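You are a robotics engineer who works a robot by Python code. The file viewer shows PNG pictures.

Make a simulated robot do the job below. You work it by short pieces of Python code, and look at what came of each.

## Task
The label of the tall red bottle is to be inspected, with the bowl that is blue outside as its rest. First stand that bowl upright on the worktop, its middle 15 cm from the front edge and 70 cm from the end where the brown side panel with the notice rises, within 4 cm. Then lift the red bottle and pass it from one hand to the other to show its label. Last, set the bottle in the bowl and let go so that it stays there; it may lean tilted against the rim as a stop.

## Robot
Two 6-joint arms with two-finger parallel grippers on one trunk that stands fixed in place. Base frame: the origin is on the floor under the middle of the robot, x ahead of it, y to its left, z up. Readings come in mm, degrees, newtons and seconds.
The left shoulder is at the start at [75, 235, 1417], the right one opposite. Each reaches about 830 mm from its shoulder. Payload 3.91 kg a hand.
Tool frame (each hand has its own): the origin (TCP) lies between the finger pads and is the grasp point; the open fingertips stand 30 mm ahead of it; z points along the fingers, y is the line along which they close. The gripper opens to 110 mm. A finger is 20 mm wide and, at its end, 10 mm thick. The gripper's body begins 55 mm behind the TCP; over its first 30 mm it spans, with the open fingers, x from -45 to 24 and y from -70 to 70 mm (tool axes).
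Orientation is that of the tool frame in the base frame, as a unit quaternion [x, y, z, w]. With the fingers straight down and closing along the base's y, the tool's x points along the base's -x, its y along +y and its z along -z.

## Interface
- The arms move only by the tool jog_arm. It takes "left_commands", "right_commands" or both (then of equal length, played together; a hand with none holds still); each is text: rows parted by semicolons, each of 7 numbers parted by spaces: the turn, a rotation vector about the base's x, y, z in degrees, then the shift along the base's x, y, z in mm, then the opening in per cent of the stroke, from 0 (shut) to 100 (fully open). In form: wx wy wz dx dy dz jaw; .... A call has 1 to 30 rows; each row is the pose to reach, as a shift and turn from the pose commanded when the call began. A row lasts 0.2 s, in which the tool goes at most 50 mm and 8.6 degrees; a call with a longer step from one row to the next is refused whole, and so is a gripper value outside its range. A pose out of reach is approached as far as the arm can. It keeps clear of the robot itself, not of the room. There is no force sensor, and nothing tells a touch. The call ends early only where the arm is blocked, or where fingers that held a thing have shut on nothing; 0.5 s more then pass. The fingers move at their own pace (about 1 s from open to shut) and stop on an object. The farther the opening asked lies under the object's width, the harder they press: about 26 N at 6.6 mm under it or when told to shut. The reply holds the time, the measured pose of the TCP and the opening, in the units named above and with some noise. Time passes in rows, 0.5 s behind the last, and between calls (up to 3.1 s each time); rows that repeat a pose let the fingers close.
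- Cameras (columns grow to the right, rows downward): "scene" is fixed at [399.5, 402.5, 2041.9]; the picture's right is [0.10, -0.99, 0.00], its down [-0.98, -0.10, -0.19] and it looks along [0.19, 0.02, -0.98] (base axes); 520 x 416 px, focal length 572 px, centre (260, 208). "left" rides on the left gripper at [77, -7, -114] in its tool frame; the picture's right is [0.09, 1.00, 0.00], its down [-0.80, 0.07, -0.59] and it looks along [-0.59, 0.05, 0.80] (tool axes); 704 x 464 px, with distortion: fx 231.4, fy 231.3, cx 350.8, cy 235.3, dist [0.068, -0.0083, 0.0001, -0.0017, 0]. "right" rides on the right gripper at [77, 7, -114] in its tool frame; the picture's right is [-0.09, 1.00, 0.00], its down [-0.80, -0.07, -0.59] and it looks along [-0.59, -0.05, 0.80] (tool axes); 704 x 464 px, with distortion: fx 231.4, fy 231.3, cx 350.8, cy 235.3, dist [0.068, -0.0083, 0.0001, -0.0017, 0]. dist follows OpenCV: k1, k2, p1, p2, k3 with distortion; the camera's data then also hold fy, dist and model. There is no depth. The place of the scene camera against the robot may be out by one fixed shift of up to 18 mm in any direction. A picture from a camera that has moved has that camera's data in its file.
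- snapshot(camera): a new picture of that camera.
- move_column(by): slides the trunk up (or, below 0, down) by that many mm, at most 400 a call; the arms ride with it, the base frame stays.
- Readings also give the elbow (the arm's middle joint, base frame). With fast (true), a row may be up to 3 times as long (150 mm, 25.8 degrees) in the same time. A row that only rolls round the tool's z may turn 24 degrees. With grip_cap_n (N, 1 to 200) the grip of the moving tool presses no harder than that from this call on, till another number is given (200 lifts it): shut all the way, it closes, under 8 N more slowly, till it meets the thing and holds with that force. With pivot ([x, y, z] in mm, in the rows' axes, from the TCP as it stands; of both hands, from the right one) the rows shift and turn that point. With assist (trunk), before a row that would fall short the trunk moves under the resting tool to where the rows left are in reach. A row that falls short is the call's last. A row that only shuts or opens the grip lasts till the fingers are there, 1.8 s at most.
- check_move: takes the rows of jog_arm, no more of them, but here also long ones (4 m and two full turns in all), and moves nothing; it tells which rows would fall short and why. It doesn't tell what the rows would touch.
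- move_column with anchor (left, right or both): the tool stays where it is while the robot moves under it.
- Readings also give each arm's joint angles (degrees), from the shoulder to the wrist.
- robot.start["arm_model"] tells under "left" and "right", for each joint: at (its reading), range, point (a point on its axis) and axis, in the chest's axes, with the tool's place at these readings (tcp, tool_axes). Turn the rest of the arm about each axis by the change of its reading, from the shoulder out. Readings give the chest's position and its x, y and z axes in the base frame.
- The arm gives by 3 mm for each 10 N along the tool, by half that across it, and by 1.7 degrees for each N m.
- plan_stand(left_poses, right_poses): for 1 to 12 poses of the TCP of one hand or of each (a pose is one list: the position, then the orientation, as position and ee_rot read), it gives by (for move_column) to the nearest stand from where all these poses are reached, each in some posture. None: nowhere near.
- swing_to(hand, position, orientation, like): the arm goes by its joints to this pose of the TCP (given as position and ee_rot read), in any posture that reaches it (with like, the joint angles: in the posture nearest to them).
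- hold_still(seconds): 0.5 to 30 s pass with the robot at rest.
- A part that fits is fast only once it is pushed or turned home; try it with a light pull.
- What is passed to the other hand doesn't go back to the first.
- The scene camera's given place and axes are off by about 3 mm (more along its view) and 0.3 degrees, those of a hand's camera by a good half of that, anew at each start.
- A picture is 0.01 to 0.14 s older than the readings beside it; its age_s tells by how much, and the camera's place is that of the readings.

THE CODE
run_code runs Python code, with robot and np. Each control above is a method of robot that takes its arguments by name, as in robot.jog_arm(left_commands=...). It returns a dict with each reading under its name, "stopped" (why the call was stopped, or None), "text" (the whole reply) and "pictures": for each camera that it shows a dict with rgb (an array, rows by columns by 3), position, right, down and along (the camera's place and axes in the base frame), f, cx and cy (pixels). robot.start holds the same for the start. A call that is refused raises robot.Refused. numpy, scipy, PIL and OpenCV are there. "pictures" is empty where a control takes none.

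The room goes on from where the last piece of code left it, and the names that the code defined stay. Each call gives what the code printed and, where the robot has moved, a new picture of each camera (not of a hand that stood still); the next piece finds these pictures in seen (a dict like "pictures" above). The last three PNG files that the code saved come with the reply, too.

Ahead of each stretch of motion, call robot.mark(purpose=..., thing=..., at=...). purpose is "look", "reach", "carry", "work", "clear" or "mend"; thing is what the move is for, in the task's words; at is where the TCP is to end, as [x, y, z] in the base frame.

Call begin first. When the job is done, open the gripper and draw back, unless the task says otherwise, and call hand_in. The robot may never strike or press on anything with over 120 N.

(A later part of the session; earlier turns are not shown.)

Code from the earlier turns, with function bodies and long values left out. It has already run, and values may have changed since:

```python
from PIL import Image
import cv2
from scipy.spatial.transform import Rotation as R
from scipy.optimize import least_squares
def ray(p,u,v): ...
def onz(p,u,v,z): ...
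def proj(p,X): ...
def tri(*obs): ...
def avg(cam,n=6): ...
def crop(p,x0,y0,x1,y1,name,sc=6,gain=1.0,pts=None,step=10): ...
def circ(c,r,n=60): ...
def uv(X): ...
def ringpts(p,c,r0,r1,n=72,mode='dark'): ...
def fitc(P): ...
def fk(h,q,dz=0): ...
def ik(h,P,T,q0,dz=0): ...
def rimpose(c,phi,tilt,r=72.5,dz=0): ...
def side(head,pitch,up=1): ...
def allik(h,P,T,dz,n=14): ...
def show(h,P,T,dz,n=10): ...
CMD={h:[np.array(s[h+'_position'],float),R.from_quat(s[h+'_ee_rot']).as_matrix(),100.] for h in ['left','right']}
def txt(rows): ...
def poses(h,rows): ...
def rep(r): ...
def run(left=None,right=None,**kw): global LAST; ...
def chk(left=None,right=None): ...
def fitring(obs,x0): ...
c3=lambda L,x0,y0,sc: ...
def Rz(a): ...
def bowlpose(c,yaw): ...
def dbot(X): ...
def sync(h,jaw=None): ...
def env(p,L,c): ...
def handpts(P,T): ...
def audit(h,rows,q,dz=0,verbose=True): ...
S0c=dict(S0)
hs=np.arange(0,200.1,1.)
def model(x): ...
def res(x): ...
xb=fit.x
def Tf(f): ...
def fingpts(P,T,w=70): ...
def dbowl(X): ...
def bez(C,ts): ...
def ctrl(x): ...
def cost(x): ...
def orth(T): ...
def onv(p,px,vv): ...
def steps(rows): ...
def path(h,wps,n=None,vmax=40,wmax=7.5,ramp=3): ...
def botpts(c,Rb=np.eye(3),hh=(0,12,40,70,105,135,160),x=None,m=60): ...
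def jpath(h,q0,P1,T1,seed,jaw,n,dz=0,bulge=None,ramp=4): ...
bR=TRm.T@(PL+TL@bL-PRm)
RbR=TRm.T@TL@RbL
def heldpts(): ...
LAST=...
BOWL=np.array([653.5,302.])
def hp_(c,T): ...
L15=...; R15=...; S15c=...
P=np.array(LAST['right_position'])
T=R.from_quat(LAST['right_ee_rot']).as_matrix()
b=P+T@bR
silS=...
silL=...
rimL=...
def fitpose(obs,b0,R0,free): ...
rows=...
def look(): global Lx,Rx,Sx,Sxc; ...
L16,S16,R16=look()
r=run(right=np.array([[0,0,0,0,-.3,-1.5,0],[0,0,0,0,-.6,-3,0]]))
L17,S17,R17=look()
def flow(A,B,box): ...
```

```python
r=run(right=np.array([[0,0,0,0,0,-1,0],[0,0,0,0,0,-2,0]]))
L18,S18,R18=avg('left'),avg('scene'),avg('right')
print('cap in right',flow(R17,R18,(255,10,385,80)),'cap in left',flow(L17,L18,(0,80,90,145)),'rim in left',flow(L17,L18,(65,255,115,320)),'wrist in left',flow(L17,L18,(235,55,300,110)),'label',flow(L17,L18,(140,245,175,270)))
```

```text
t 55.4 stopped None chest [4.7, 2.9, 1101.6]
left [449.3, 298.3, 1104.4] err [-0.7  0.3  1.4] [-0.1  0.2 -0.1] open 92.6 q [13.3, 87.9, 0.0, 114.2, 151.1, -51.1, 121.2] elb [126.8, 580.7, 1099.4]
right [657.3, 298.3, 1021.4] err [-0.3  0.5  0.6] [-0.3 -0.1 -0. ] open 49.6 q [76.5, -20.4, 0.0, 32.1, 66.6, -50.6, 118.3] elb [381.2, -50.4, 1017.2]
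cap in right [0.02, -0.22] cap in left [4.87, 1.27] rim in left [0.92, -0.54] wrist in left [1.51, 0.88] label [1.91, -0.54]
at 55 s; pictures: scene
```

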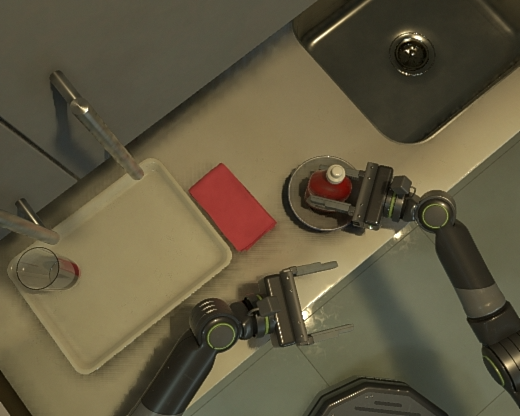

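```python
robot.mark(purpose='clear',thing='the tall red bottle',at=[625,170,1070])
r=run(right=np.array([[0,0,0,0,0,0,51]]))
L19,S19,R19=look()
print('cap in right',flow(R18,R19,(255,10,385,80)),'cap in left',flow(L18,L19,(0,80,90,145)),'rim in left',flow(L18,L19,(65,255,115,320)),'label',flow(L18,L19,(140,245,175,270)))
Image.fromarray(np.concatenate([R18['rgb'][:300,230:470],R19['rgb'][:300,230:470]],1)).resize((1200,750)).save('c.png')
```

```text
t 56.9 stopped None chest [4.9, 3.7, 1103.4]
left [449.0, 298.2, 1104.5] err [-1.   0.2  1.5] [-0.1  0.1 -0.2] open 92.6 q [13.4, 87.8, 0.0, 114.2, 150.9, -51.2, 121.3] elb [127.9, 580.4, 1098.1]
right [656.6, 297.6, 1020.7] err [-1.  -0.2 -0.1] [-0.2 -0.   0.2] open 56.7 q [76.7, -20.4, 0.0, 31.6, 66.9, -50.5, 118.0] elb [379.8, -49.5, 1019.7]
cap in right [18.24, -4.7] cap in left [-6.45, -3.34] rim in left [-0.17, 0.25] label [4.72, 2.94]
at 57 s; pictures: scene, right, a.png, b.png, c.png
```

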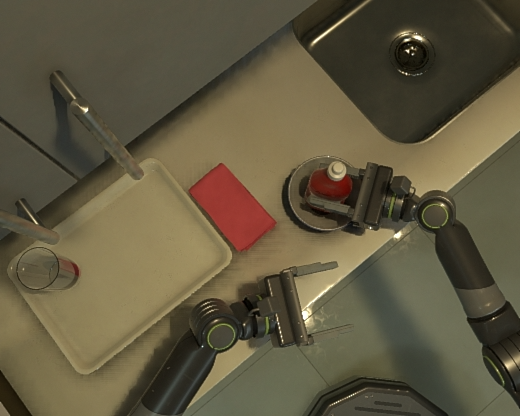

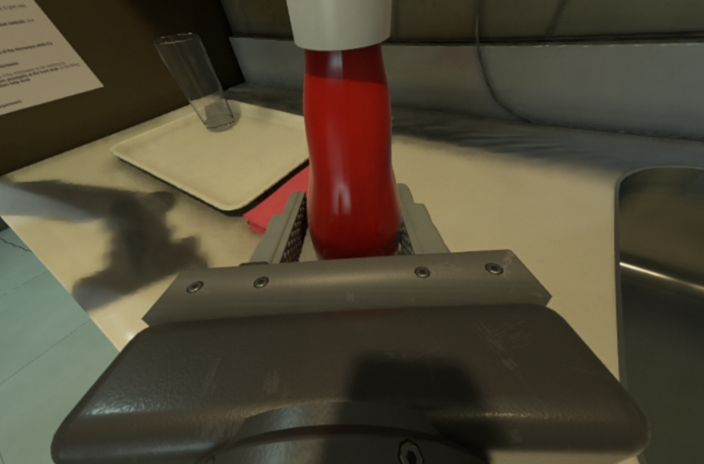

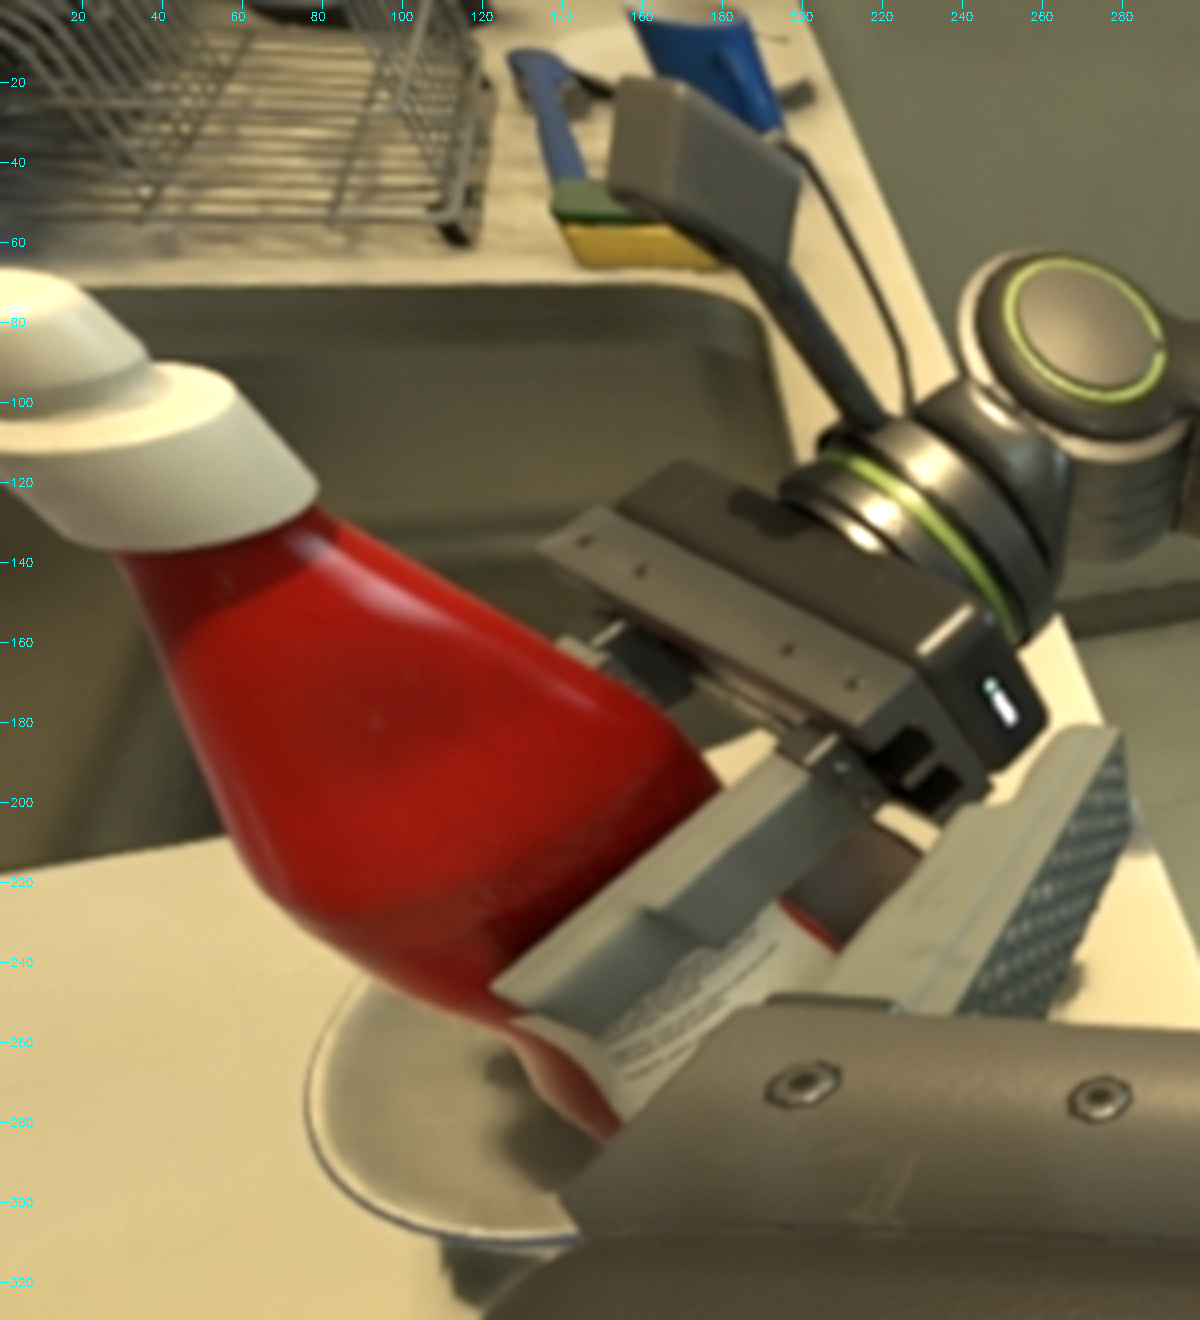

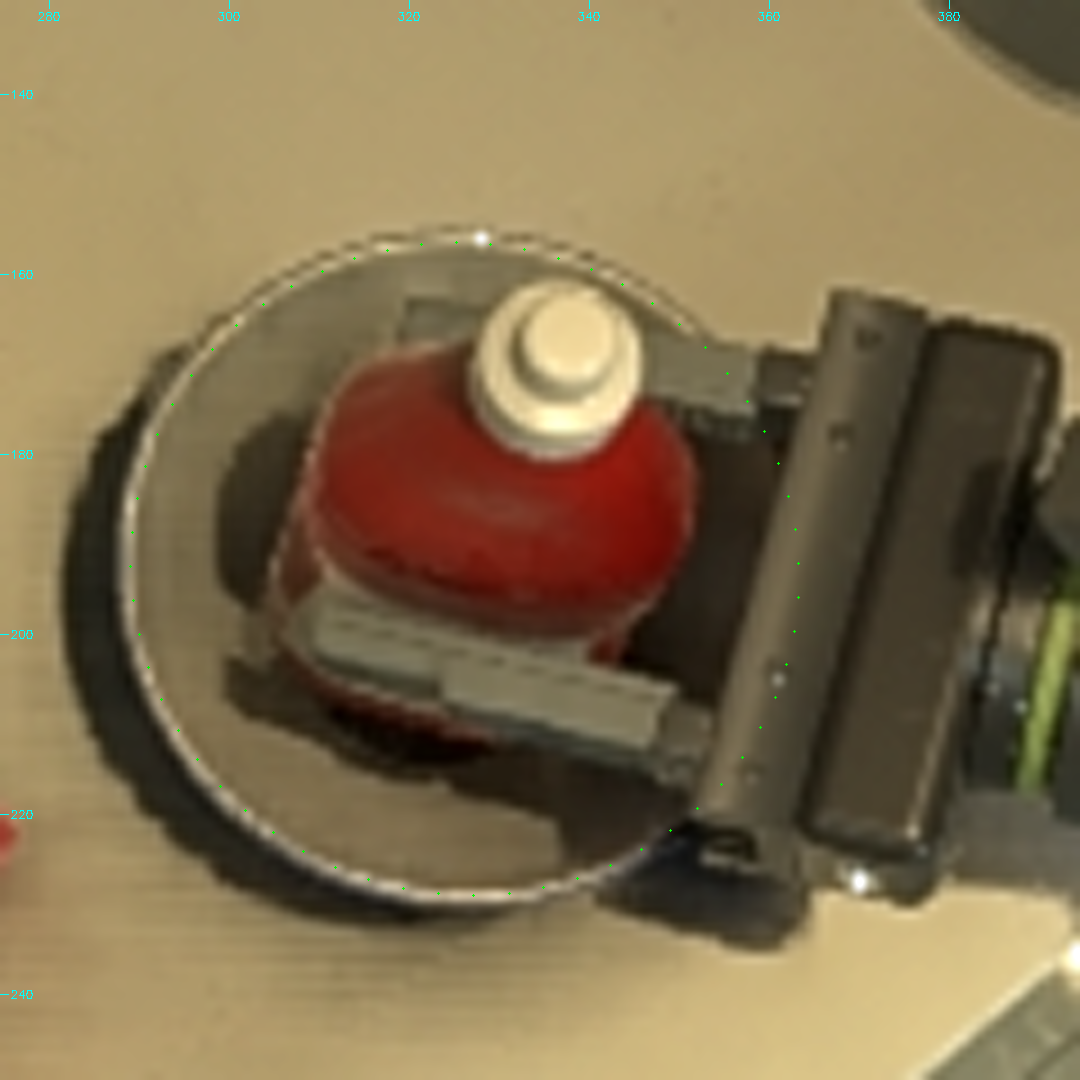

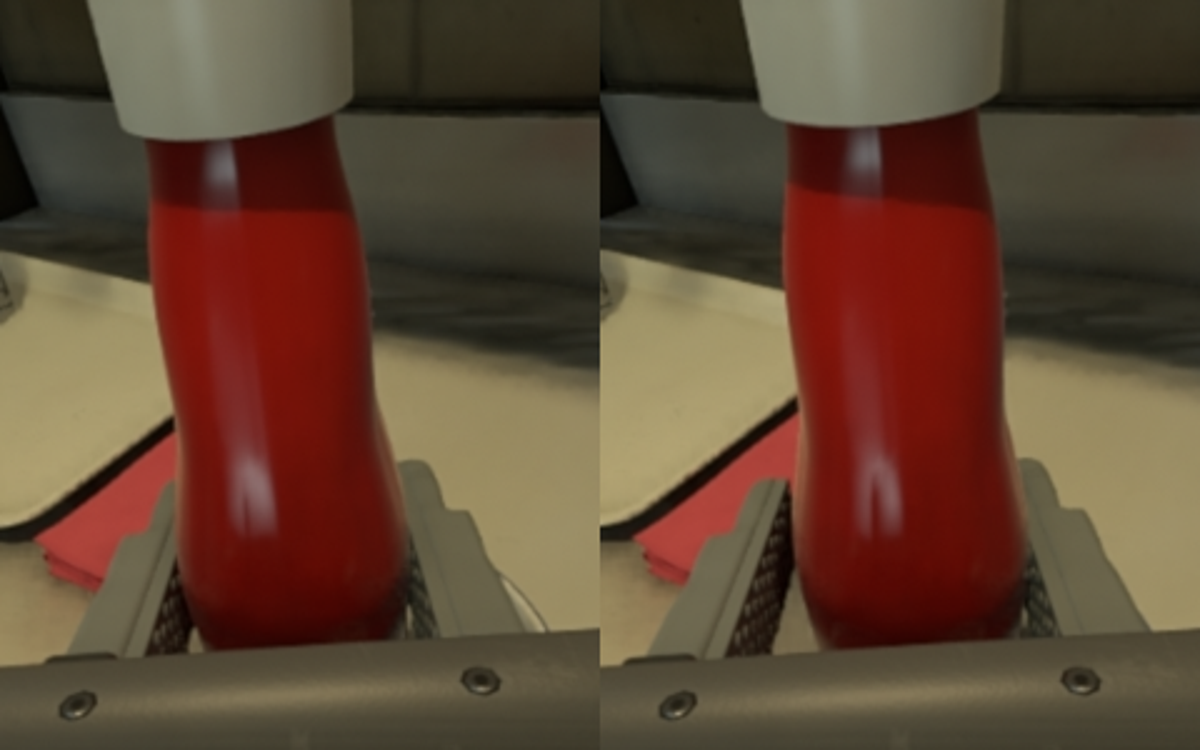

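```python
r=run(right=np.array([[0,0,0,0,0,0,j] for j in (55,59,63)]))
L20,S20,R20=look()
Image.fromarray(np.concatenate([R19['rgb'][:300,230:500],R20['rgb'][:300,230:500]],1)).resize((1350,750)).save('a.png')
```

```text
t 57.8 stopped None chest [4.9, 3.7, 1103.4]
left [449.0, 298.2, 1104.5] err [-1.   0.2  1.5] [-0.1  0.1 -0.2] open 92.6 q [13.4, 87.9, 0.0, 114.2, 150.9, -51.2, 121.3] elb [127.9, 580.4, 1098.1]
right [656.5, 297.6, 1020.2] err [-1.1 -0.2 -0.6] [0.2 0.1 0.2] open 69.6 q [76.5, -20.4, 0.0, 31.5, 67.4, -50.4, 117.8] elb [382.4, -45.6, 1018.6]
at 58 s; pictures: scene, right, b.png, a.png
```

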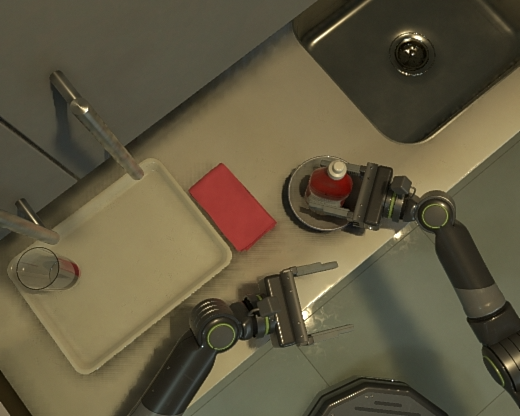

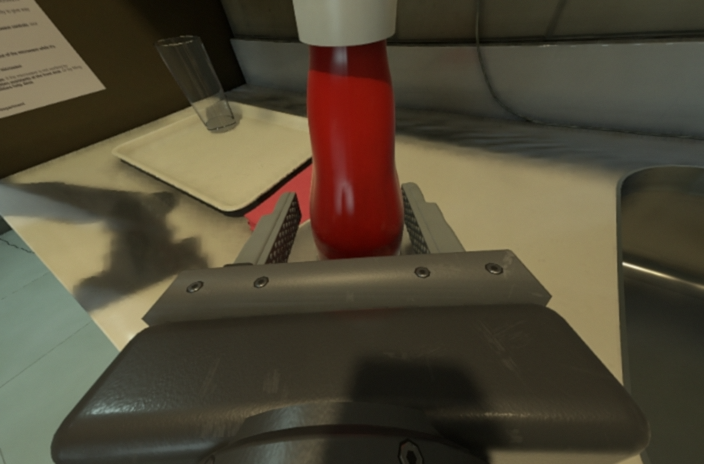

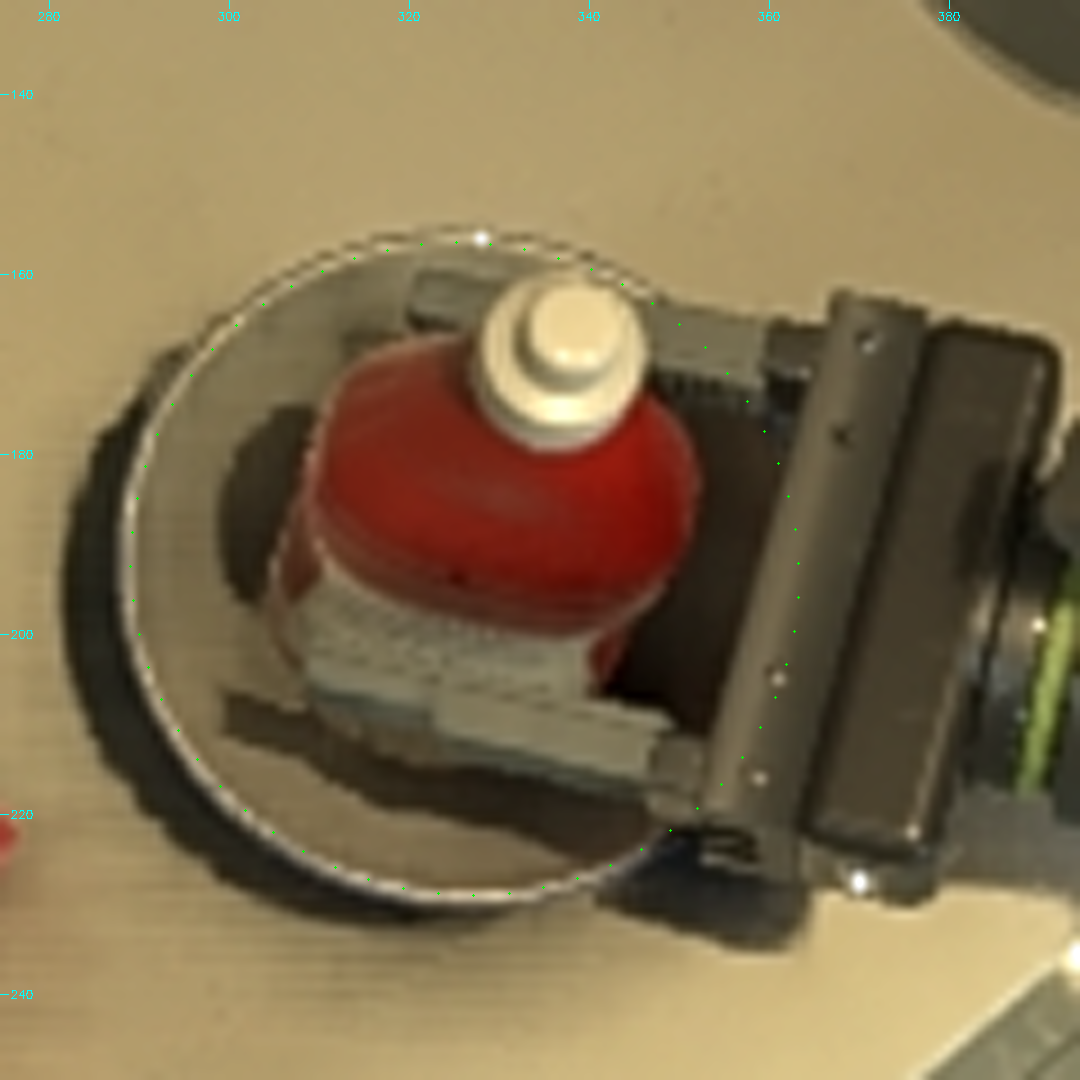

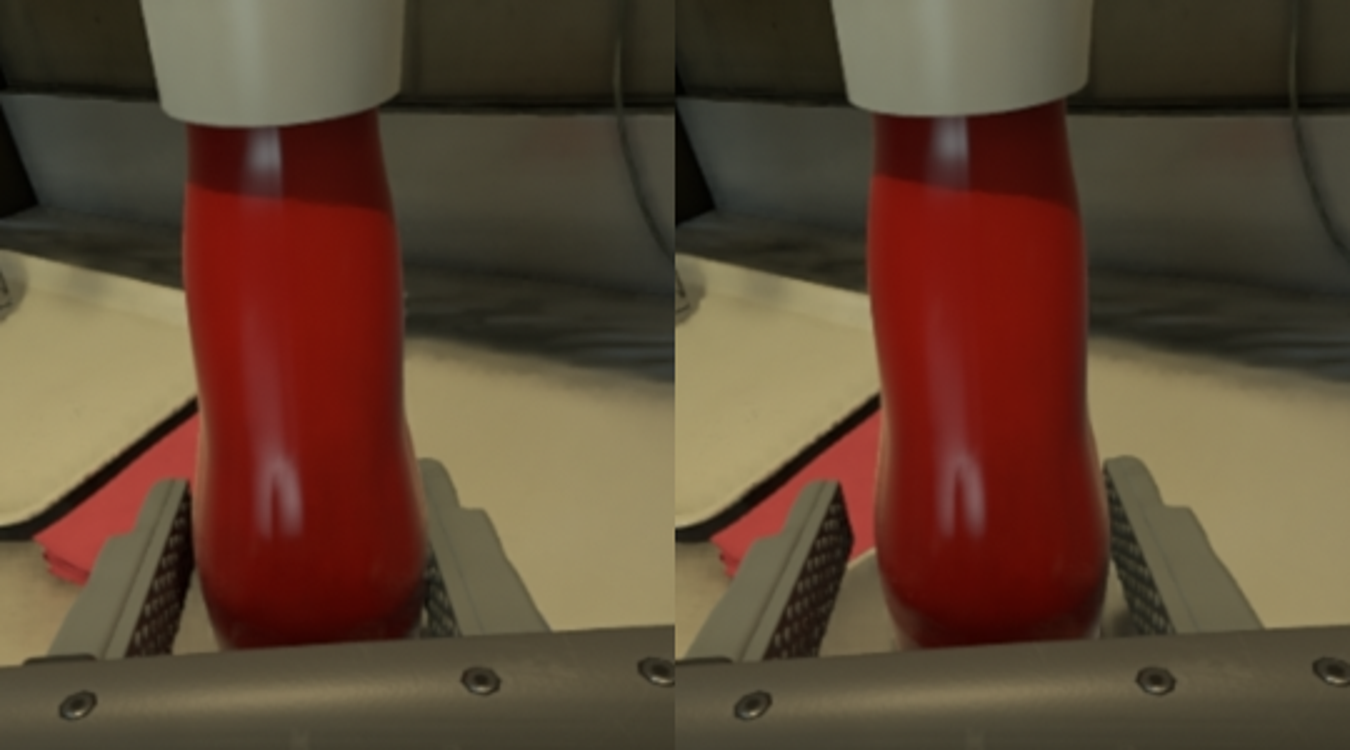

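```python
Tn=CMD['right'][1];Pend=CMD['right'][0]-Tn[:,2]*150+[0,0,15]
robot.mark(purpose='clear',thing='the tall red bottle',at=[float(v) for v in Pend])
r=run(right=np.array([[0,0,0,0,0,0,100]]))
S21=avg('scene');R21=avg('right')
f=flow(S20,S21,(328,160,346,180));print(f,flow(R20,R21,(285,10,410,80)))
if f is not None and np.hypot(*f)<.8:
    rows=path('right',[(Pend,Tn,100)],vmax=32)
    if 'every row' in chk(right=rows)['text']:
        r=run(right=rows)
        L22,S22,R22=look()
        print(flow(S21,S22,(328,160,346,180)))
```

```text
t 58.6 stopped None chest [4.9, 3.7, 1103.4]
left [448.9, 298.2, 1104.5] err [-1.1  0.2  1.5] [-0.1  0.1 -0.2] open 92.6 q [13.4, 87.9, 0.0, 114.2, 150.9, -51.2, 121.3] elb [127.9, 580.4, 1098.1]
right [656.8, 297.6, 1020.0] err [-0.8 -0.2 -0.8] [0.1 0.2 0.2] open 109.6 q [76.5, -20.4, 0.0, 31.6, 67.3, -50.4, 117.9] elb [382.4, -45.6, 1018.6]
[-0.26, 0.84] [-3.68, -1.1]
at 59 s; pictures: scene, right
```

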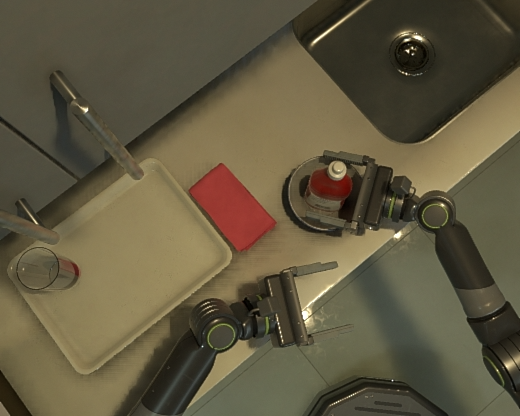

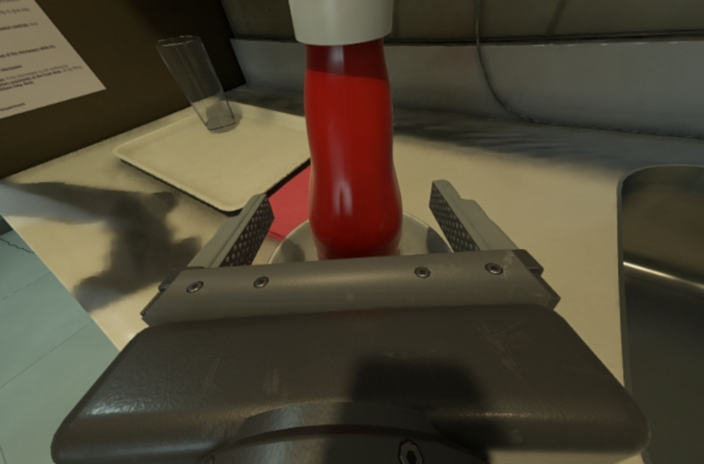

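```python
r=robot.hold_still(seconds=1.5);LAST=r
S22=avg('scene');R22=avg('right')
f=flow(S21,S22,(328,160,346,180));g=flow(R21,R22,(285,10,410,80));print(f,g)
if g is not None and np.hypot(*g)<3:
    rows=path('right',[(Pend,Tn,100)],vmax=32)
    if 'every row' in chk(right=rows)['text']:
        r=run(right=rows)
        L23,S23,R23=look()
        print(flow(S22,S23,(330,162,345,178)))
```

```text
[-0.01, 0.01] [-0.25, -0.04]
every row is in reach
t 62.6 stopped None chest [4.6, 3.2, 1103.4]
left [449.1, 298.1, 1104.5] err [-0.9  0.1  1.5] [-0.1  0.2 -0.2] open 92.6 q [13.3, 87.9, 0.0, 114.1, 151.0, -51.3, 121.1] elb [127.9, 580.4, 1098.1]
right [630.3, 151.6, 1069.7] err [ 0.4 -2.2  2.5] [0.1 0.2 0.2] open 109.6 q [59.6, -11.4, 0.0, 74.5, 58.9, -74.5, 139.8] elb [376.7, -121.7, 937.1]
[0.01, 0.02]
at 63 s; pictures: scene, right, a.png, b.png
```

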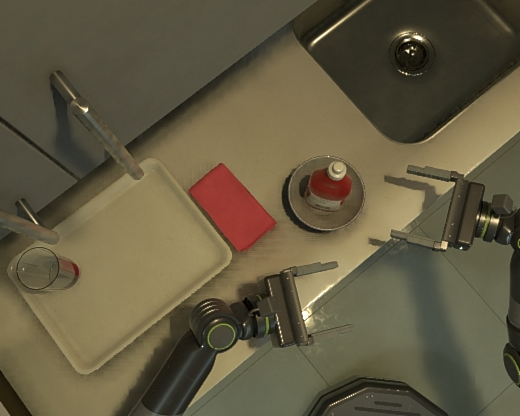

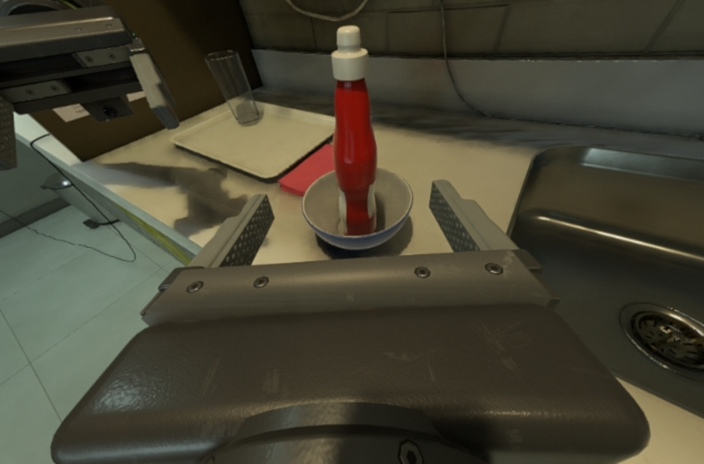

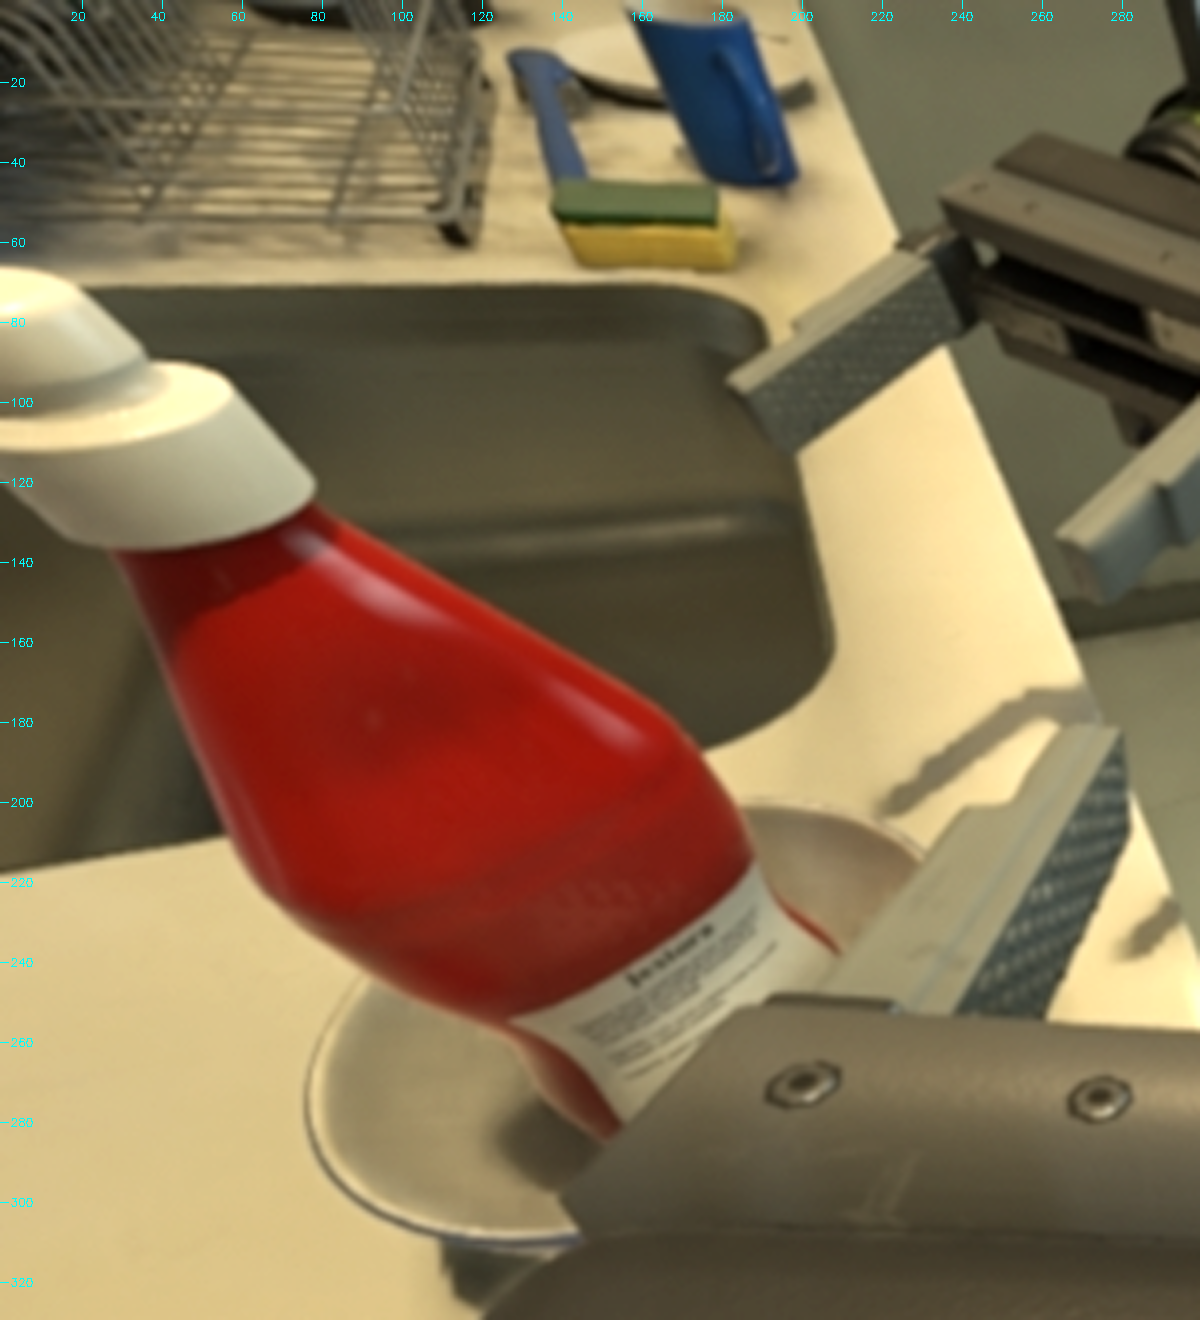

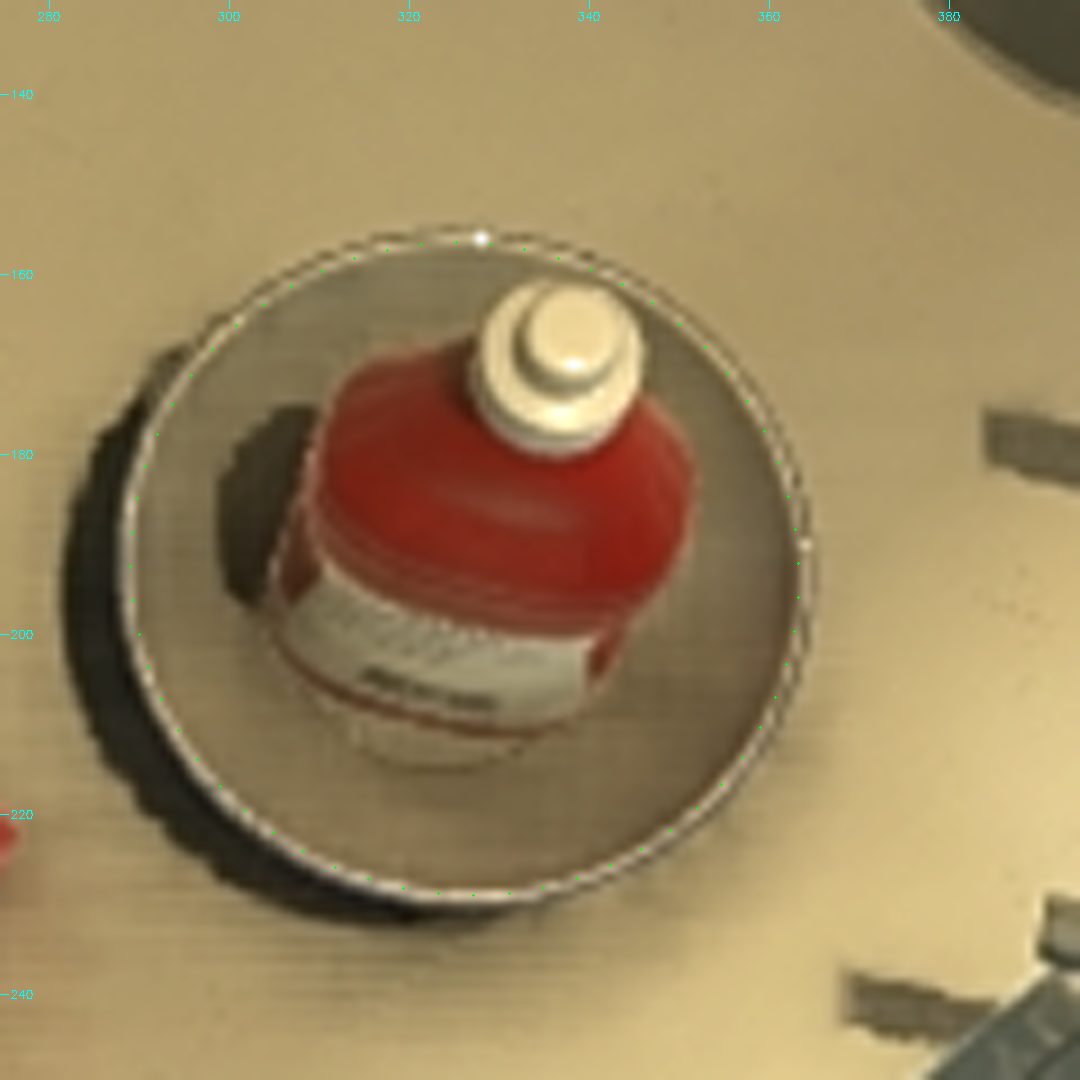

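Request:
hand_in()

```text
Handed in.
```

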